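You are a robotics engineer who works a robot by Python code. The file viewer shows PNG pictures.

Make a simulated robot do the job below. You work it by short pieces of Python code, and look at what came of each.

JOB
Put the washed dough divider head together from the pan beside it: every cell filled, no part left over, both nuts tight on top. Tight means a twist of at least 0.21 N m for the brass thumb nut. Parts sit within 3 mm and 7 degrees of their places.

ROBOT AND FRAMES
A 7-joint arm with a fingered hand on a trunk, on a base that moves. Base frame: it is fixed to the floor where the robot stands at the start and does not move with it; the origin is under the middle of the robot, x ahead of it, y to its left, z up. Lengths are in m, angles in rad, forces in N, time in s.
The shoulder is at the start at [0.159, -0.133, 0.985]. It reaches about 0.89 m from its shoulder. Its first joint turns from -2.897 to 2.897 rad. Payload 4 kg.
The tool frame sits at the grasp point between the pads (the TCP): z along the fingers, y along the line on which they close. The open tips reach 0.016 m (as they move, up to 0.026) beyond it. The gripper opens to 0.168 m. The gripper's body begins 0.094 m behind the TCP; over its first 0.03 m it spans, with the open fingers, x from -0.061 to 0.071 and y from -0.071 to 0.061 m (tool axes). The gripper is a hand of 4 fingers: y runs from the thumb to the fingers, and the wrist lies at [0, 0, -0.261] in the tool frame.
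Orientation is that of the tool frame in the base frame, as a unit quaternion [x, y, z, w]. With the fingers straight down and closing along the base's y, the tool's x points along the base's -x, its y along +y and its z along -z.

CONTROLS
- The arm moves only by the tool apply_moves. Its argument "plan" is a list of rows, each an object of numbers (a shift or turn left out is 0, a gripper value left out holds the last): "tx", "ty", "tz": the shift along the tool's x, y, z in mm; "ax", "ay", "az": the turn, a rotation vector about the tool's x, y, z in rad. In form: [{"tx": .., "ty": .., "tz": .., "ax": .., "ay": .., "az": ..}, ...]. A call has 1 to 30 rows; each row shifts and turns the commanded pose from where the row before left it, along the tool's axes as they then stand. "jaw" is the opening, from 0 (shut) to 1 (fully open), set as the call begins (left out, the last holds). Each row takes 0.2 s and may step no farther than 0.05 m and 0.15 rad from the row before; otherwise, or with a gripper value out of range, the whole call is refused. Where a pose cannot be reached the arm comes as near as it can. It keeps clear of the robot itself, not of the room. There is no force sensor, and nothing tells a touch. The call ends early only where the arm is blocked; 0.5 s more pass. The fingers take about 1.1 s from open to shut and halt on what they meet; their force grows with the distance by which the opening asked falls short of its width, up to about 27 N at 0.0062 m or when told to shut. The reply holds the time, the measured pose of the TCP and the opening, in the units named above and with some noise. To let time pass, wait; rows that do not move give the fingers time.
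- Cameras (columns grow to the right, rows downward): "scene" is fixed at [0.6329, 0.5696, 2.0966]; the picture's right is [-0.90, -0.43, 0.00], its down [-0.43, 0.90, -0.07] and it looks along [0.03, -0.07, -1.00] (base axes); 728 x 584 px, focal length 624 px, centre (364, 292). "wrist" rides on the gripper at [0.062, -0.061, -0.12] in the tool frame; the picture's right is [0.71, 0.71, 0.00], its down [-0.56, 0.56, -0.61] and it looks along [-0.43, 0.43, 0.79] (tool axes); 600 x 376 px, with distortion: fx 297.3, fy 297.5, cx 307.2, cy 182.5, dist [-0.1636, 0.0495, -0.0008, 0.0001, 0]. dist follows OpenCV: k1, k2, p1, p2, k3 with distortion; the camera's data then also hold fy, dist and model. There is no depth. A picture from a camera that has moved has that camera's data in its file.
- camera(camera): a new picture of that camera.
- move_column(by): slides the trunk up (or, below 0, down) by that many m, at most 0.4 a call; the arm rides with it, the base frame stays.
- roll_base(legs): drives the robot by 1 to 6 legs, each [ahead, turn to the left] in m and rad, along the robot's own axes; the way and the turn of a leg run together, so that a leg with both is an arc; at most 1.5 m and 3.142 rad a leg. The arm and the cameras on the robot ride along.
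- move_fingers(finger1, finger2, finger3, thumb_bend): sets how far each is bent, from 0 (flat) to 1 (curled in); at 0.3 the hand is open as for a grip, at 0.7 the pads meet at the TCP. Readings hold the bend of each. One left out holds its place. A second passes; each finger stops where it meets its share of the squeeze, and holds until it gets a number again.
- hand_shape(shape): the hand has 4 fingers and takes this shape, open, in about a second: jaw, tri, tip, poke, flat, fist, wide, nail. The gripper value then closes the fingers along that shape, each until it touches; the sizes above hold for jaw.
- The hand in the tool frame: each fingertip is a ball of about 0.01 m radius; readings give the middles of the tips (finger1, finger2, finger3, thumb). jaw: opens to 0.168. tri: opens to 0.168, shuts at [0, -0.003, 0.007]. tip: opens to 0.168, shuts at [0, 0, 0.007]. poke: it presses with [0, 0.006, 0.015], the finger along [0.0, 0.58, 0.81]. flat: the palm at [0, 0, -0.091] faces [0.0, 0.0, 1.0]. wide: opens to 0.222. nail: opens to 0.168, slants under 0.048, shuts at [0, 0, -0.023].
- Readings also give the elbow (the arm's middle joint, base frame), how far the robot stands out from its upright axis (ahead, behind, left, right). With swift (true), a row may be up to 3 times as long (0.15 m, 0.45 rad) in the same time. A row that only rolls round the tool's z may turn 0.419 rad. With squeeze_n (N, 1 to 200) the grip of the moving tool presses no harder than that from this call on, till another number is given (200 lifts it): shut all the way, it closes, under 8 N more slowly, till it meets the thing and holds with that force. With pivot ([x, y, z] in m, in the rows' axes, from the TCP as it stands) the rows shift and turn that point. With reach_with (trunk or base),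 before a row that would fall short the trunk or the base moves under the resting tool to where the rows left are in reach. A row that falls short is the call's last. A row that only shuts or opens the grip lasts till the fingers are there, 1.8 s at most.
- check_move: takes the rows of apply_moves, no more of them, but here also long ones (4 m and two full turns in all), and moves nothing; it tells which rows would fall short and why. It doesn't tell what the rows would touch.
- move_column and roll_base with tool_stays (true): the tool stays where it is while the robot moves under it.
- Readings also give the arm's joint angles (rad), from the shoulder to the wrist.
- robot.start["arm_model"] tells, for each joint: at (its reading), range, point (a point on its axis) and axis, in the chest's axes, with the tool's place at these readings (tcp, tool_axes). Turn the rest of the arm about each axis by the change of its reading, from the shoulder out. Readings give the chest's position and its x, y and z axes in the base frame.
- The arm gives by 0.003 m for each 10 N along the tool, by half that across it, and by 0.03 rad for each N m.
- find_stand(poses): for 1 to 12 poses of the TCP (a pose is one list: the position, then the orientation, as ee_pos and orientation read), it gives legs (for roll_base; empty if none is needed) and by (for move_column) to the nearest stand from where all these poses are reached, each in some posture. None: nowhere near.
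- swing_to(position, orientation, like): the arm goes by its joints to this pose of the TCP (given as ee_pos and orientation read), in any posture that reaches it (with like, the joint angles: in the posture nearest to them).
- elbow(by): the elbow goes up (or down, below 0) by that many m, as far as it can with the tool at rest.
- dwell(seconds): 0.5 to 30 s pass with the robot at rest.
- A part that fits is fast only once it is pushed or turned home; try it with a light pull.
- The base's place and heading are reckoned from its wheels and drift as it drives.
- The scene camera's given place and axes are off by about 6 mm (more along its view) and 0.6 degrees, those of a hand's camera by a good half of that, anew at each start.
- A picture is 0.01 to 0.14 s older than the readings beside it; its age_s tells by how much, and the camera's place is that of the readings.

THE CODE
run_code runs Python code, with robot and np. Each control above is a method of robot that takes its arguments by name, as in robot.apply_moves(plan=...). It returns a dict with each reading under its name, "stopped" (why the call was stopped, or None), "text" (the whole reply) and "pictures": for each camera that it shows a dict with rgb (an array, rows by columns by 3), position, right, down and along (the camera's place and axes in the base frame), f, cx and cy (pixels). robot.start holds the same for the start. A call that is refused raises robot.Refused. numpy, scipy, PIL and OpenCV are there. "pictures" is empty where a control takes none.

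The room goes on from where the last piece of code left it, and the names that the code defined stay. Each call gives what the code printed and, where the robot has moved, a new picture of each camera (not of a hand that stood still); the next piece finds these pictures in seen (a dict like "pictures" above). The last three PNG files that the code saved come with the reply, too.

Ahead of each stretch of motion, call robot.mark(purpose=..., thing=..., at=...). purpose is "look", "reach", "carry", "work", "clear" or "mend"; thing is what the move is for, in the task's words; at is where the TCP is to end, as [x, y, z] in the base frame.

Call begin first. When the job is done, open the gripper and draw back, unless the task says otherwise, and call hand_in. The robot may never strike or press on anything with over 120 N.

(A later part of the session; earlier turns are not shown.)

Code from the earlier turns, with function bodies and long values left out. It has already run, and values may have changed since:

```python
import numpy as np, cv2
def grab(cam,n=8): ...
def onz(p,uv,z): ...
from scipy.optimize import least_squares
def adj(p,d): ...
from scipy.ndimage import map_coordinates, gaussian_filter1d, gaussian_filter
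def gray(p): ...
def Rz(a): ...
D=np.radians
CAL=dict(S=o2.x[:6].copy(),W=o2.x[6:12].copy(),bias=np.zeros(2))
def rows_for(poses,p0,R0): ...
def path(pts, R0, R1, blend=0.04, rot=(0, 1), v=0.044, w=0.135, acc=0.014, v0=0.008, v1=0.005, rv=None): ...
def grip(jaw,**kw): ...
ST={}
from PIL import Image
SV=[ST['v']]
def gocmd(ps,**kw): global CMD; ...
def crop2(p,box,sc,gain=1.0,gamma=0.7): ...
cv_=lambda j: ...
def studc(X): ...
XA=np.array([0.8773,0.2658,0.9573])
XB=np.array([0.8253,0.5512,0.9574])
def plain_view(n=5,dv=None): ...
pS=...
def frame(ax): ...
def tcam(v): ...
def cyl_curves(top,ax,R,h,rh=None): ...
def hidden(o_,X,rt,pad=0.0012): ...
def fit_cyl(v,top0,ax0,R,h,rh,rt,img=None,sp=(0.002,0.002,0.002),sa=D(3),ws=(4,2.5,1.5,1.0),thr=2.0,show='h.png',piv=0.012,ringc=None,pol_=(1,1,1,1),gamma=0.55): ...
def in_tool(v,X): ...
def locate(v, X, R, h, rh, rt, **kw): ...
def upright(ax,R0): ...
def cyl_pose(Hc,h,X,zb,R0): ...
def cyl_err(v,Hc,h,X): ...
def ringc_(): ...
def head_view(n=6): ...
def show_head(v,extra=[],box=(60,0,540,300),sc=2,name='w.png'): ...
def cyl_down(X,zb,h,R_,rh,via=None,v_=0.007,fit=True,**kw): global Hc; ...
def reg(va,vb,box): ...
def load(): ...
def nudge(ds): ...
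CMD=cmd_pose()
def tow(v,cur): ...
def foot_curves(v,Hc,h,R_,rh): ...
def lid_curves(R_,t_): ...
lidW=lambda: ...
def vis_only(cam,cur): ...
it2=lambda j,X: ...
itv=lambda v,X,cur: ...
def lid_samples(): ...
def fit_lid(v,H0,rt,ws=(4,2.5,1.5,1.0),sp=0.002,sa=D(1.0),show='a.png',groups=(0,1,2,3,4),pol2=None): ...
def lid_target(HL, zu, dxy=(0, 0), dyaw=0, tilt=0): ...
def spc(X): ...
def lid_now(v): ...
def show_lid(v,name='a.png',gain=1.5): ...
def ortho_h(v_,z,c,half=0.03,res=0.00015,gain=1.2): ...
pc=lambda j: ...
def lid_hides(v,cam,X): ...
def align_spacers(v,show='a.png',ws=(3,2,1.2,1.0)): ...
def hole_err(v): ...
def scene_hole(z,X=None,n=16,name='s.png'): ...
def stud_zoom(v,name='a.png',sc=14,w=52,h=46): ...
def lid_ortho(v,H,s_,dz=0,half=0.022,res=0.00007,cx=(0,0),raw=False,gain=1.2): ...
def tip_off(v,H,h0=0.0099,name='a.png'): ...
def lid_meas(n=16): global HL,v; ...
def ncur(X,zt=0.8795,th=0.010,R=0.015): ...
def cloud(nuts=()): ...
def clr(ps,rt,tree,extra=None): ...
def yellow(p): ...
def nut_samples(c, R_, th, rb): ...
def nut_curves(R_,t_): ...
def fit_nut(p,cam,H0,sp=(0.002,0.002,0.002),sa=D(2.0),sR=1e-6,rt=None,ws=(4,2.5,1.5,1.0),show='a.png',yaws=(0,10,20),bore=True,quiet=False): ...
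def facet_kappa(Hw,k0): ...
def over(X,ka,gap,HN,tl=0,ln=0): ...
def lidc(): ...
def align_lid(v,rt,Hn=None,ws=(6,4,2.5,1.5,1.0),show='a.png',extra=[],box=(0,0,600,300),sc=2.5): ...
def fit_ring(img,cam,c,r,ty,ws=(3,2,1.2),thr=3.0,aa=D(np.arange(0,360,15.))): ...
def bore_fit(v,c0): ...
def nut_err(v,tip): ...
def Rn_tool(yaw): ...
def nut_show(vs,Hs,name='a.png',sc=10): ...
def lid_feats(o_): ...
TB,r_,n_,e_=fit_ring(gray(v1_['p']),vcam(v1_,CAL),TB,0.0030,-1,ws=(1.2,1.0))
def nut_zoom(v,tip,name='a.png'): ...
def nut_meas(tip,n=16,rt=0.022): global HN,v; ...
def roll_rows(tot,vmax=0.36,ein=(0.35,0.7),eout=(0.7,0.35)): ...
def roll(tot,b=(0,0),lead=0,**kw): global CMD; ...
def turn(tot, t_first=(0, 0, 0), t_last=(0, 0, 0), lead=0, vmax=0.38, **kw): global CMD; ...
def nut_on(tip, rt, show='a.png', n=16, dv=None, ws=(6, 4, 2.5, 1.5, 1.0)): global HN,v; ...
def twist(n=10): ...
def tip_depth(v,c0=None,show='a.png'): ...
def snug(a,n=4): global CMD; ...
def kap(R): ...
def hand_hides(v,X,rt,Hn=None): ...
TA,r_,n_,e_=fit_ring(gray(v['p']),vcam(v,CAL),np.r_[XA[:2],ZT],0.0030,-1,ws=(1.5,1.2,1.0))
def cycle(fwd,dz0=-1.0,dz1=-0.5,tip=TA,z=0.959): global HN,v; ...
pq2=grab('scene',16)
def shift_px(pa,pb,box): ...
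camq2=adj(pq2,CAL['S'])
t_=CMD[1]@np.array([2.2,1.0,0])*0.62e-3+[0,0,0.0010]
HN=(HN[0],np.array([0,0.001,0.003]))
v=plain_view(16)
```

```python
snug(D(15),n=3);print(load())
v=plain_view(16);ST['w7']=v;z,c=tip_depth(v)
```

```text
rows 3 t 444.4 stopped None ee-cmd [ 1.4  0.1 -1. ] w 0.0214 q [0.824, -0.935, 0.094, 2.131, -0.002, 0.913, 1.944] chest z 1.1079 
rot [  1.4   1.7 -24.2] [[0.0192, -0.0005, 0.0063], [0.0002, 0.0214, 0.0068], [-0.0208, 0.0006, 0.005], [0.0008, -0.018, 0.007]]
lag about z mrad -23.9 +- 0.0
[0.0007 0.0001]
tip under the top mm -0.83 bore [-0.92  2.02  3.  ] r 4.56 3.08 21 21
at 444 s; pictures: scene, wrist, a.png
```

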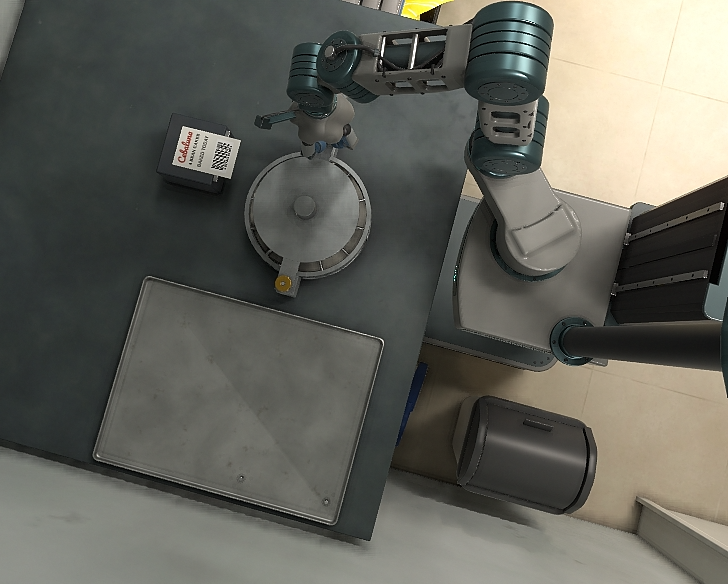

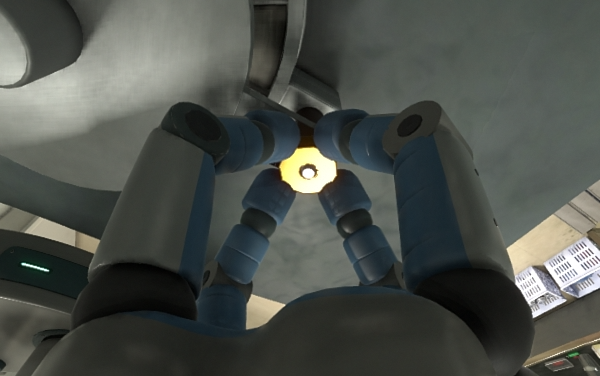

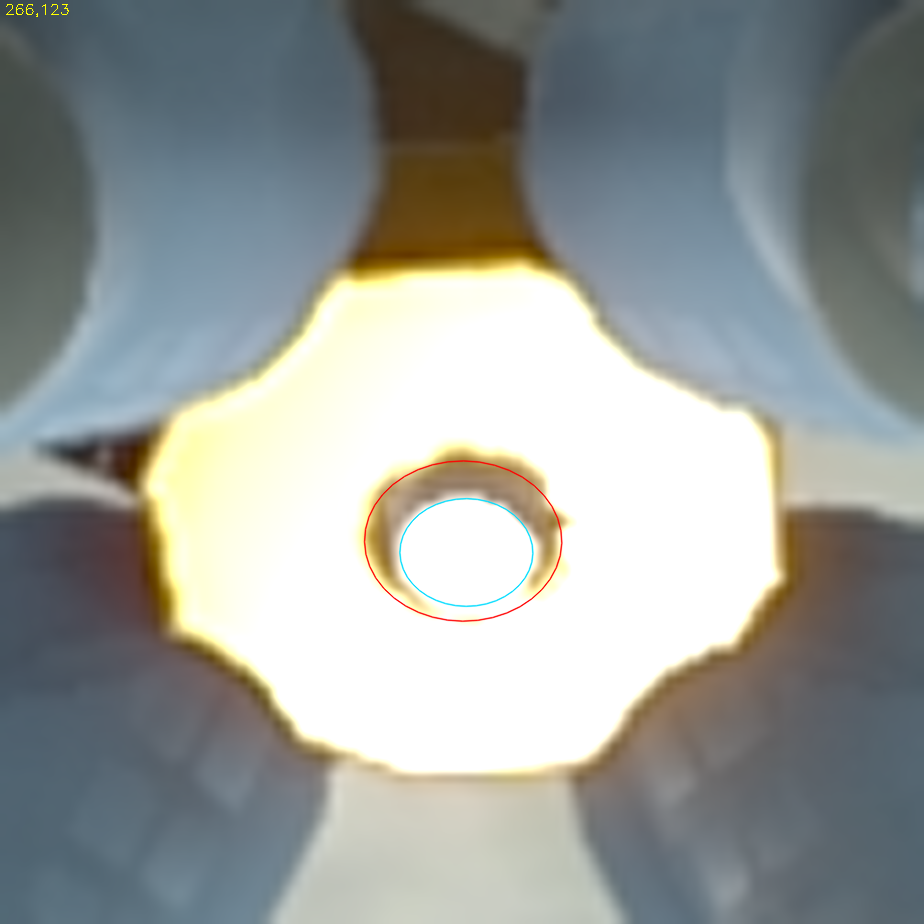

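```python
robot.mark(purpose='clear',thing='brass thumb nut',at=[0.81,0.17,1.11])
grip(0.29)
v=plain_view(16);ST['w8']=v;twist(2);z,c=tip_depth(v)
st=(CMD[0].copy(),CMD[1].copy());tree=cloud(nuts=[np.r_[TB[:2],0.9562],np.r_[TA[:2],0.9562]])
ps=path([st[0],st[0]+[0,0,0.075],np.array([0.81,0.17,1.11])],st[1],st[1],blend=0.04)
print(len(ps),(clr(ps,0.034,tree)*1e3).round(0),robot.check_move(plan=rows_for(ps,*CMD))['text'][:80])
```

```text
t 445.7 w 0.0512 tips [[0.0335, 0.0002, 0.0058], [-0.0008, 0.0338, 0.0065], [-0.033, -0.0002, 0.0056], [0.0005, -0.0336, 0.0062]] bend [0.58, 0.58, 0.58, 0.58] None
lag about z mrad 1.3 +- 0.0
tip under the top mm -0.78 bore [1.38 0.74 3.  ] r 4.53 3.12 21 21
8 [  7.  25.  56.  83. 106. 129. 146. 154.] every row is in reach
fingertips at the last pose, as now bent (base frame): [[0
at 446 s; pictures: scene, wrist, a.png
```

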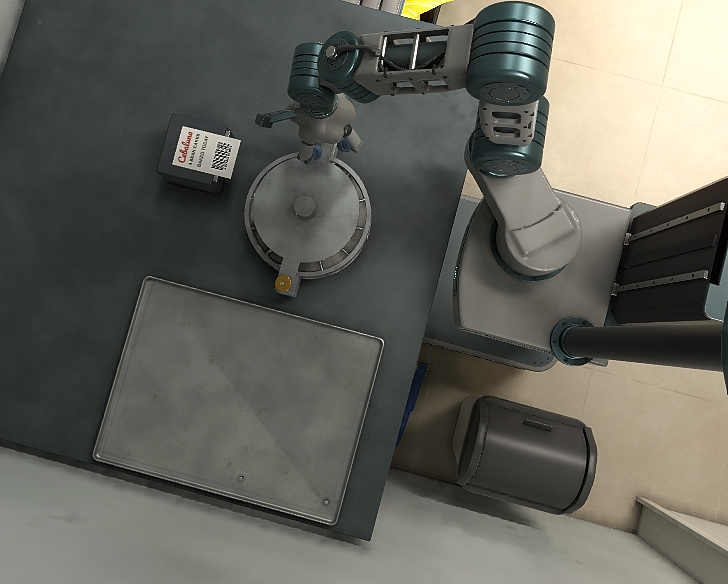

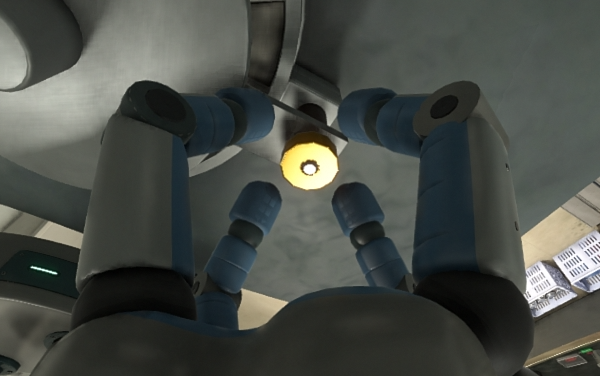

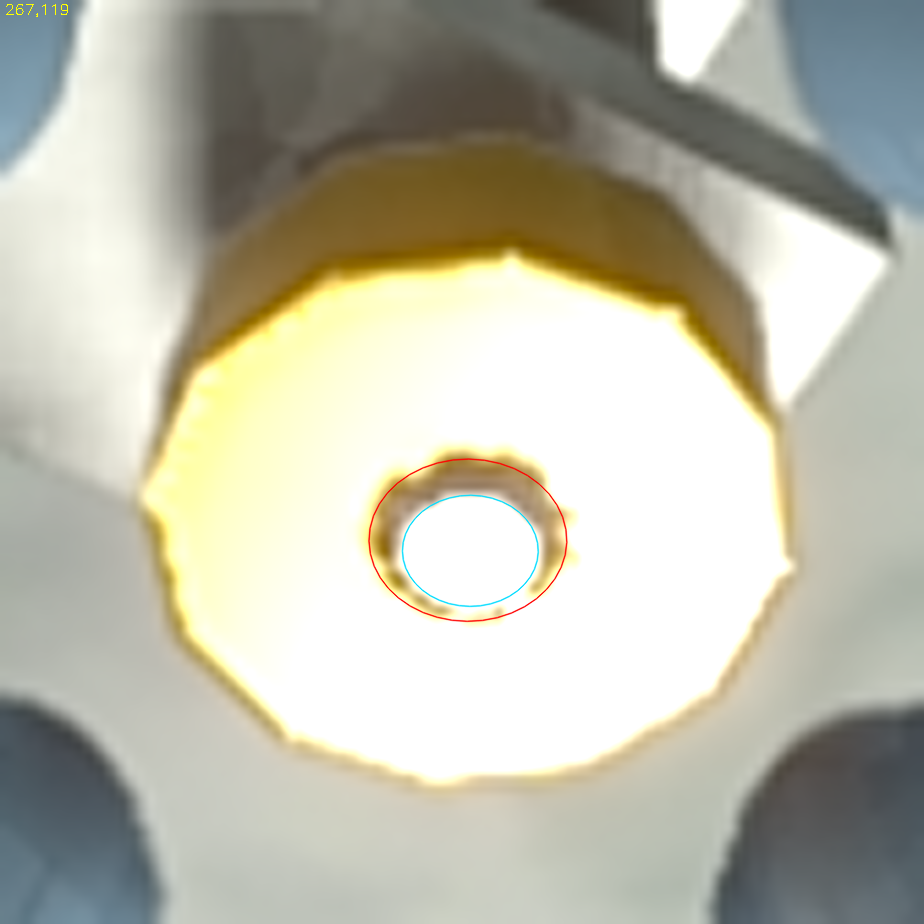

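```python
pa=path([st[0],st[0]+[0,0,0.06]],st[1],st[1],v1=0.015)
gocmd(pa)
pb=path([CMD[0],CMD[0]+[0,0,0.04],np.array([0.81,0.16,1.12])],CMD[1],CMD[1],blend=0.03,v0=0.012)
assert robot.check_move(plan=rows_for(pb,*CMD))['text'].startswith('every row')
gocmd(pb,jaw=1.0)
pF=grab('scene',24);camF=adj(pF,CAL['S'])
Image.fromarray(np.hstack([crop2(pS,(221,110,391,310),5,1.1),crop2(pF,(221,110,391,310),5,1.1)])).save('a.png')
vF=plain_view(12);Image.fromarray(crop2(vF['p'],(0,0,600,376),2.5,1.2)).save('b.png')
```

```text
rows 3 t 446.8 stopped None ee-cmd [-0.  -1.1  1.4] w 0.0509 q [0.845, -0.956, 0.002, 2.007, -0.003, 1.131, 1.97] chest z 1.1087 
rows 7 t 448.5 stopped None ee-cmd [-1.2 -2.   1.7] w 0.1675 q [1.042, -0.867, -0.253, 1.909, -0.033, 1.484, 1.714] chest z 1.1087
at 449 s; pictures: scene, wrist, a.png, b.png
```

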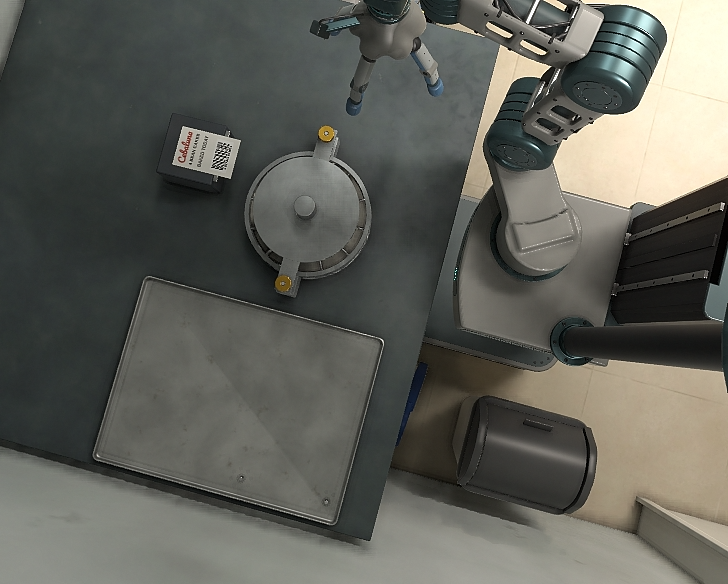

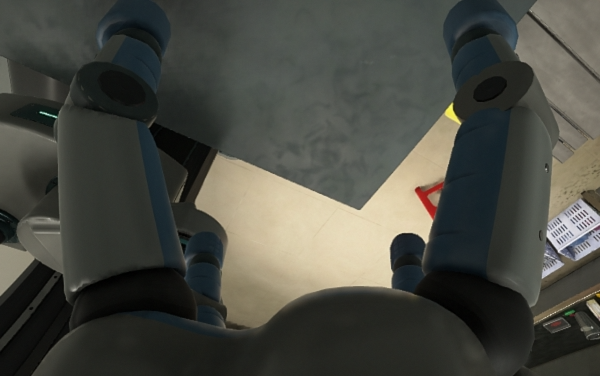

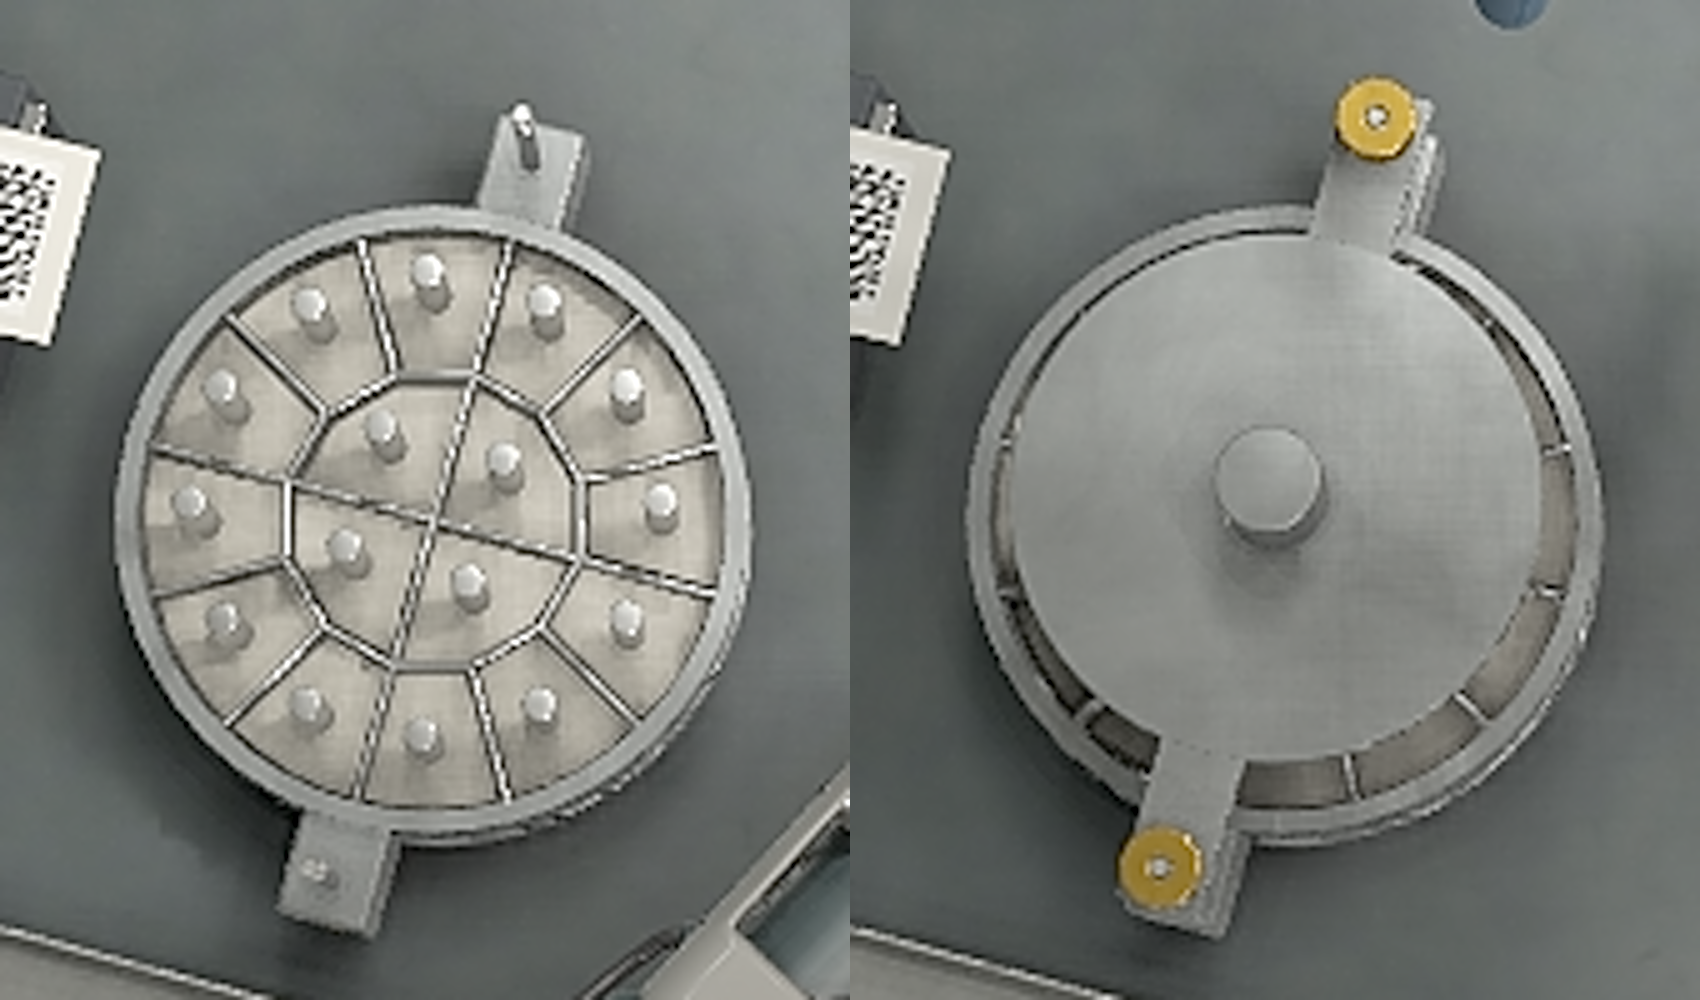

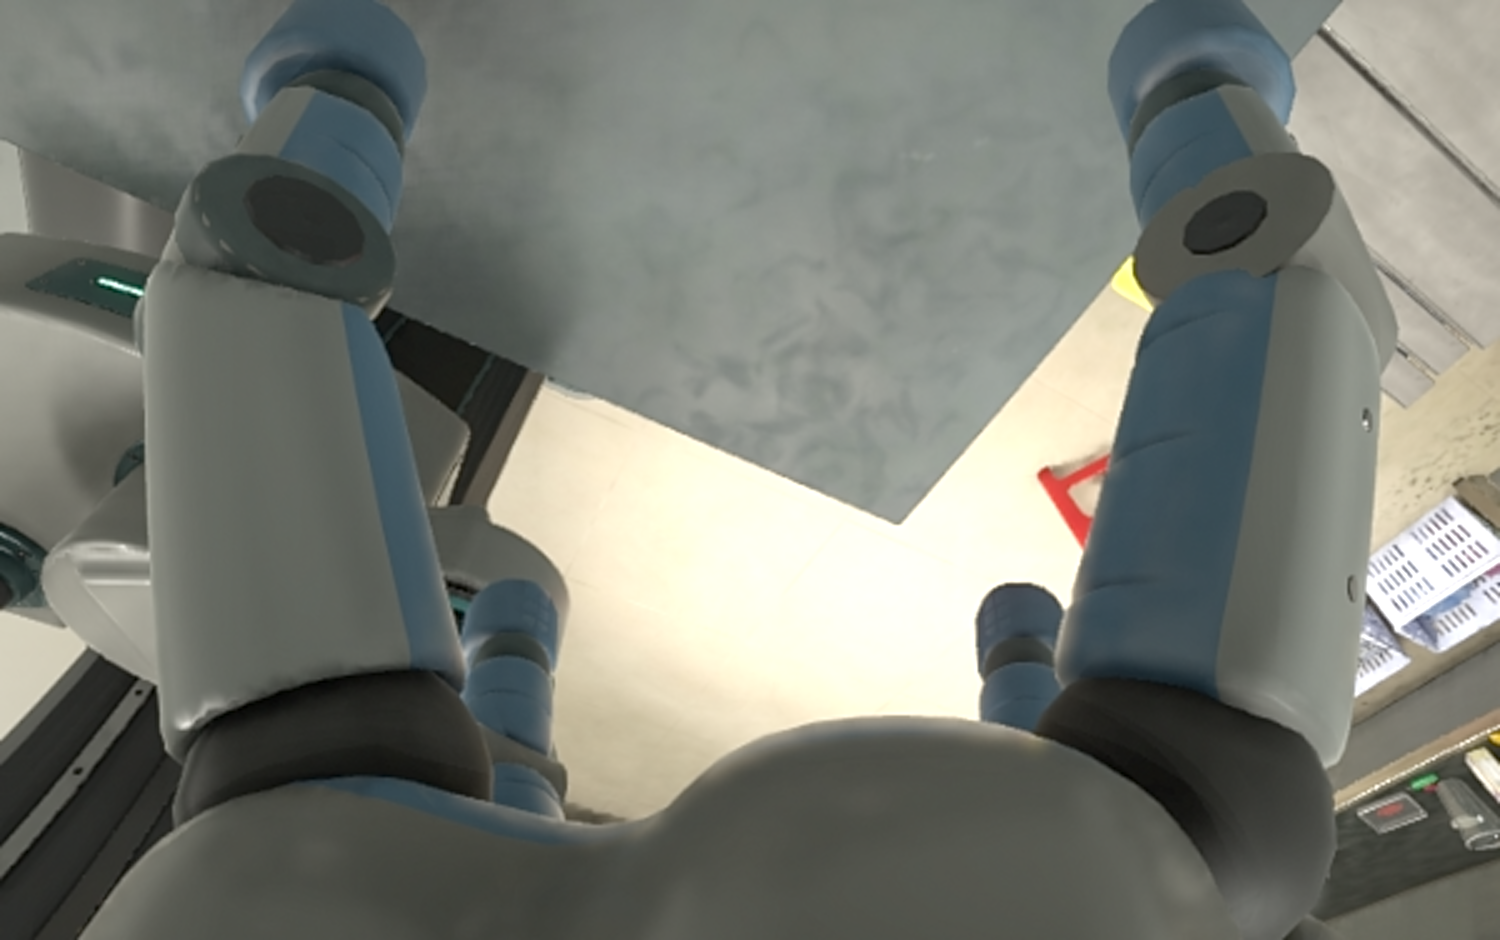

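```python
Image.fromarray(crop2(pF,(85,265,395,535),4,1.1)).save('a.png')
Image.fromarray(np.hstack([crop2(SV[31]['p'],(245,240,305,300),10,1.3),crop2(ST['vh2']['p'],(545,235,600,295),10,1.5)[:,:550]])).save('b.png')
for nm,X in (('A',XA),('B',XB)):
    c,r,n_,e_=fit_ring(gray(pF),camF,np.r_[X[:2],0.9562],0.0148,-1,ws=(3,2,1.2));print(nm,((c-X)[:2]*1e3).round(1),n_)
```

```text
A [-2.6  0.4] 24
B [0.5 0.1] 24
at 449 s; pictures: a.png, b.png
```

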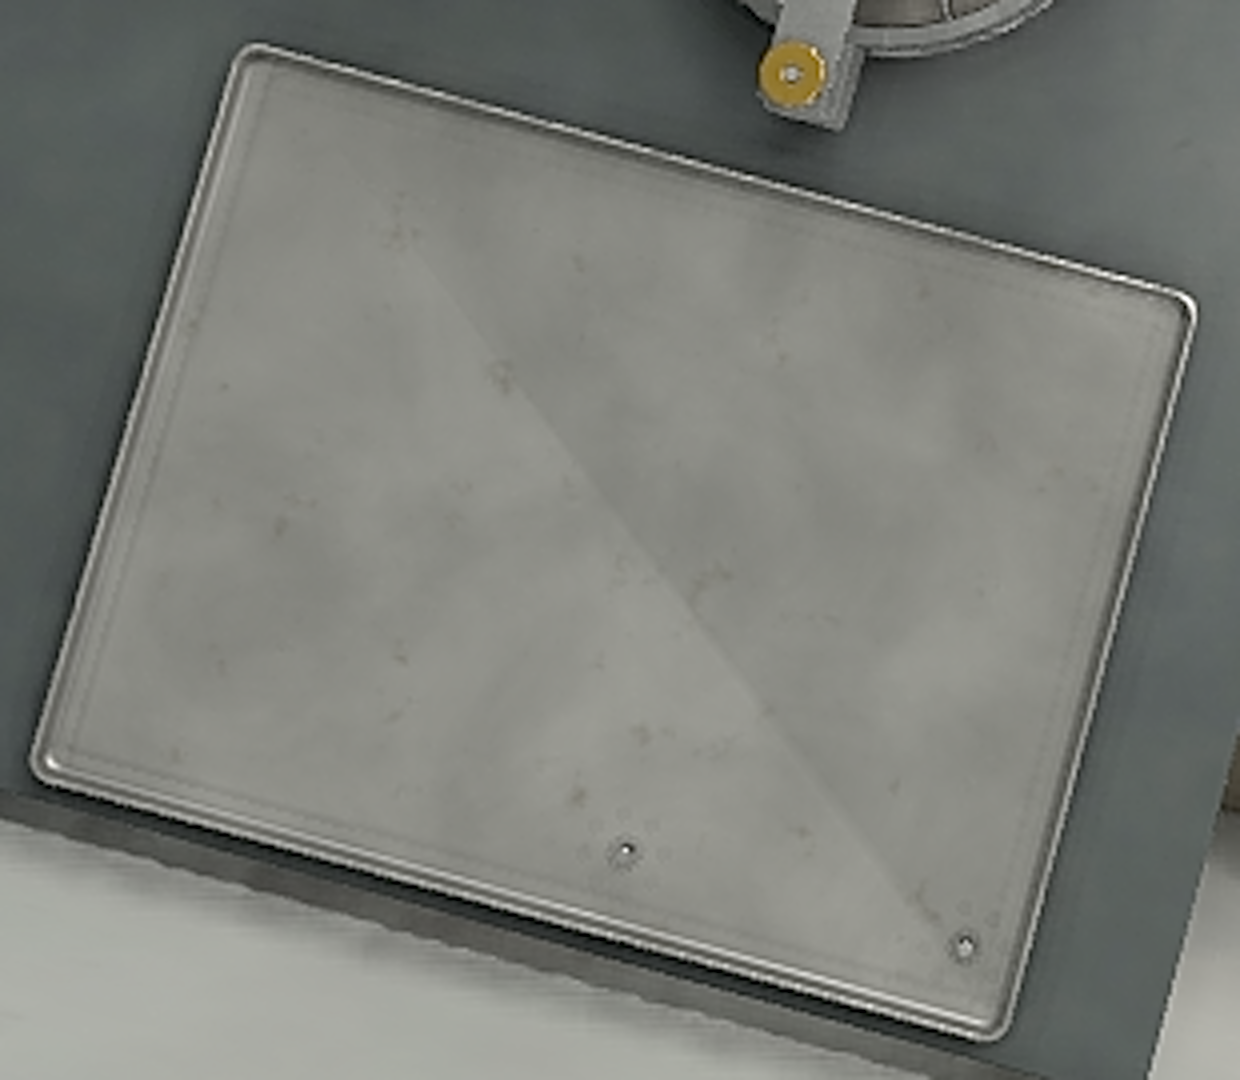

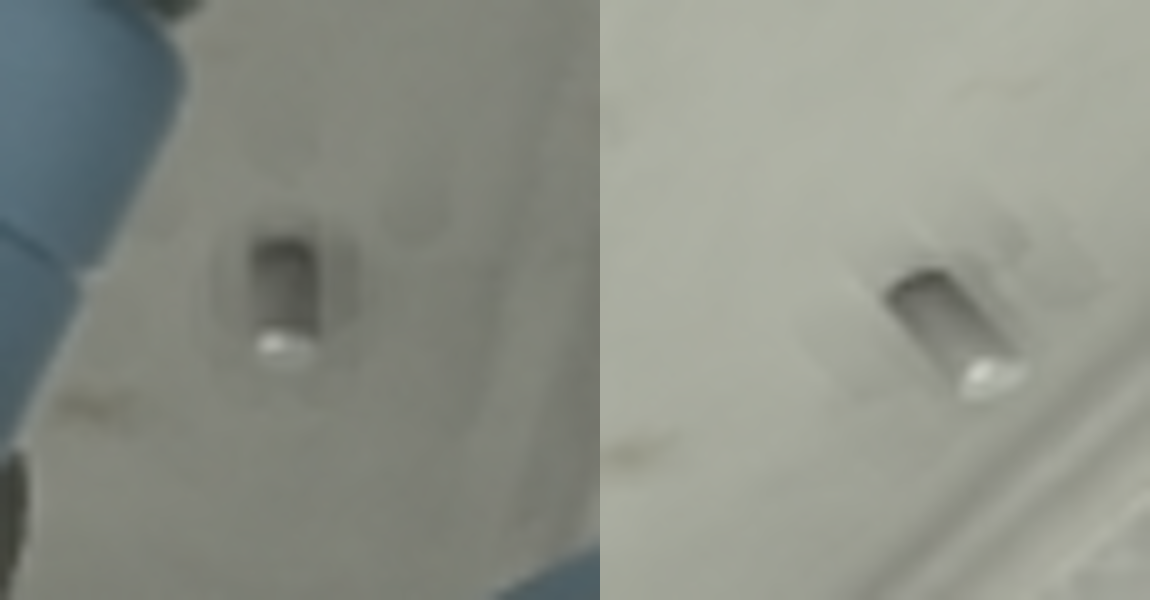

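Request:
hand_in()

```text
Handed in.
```

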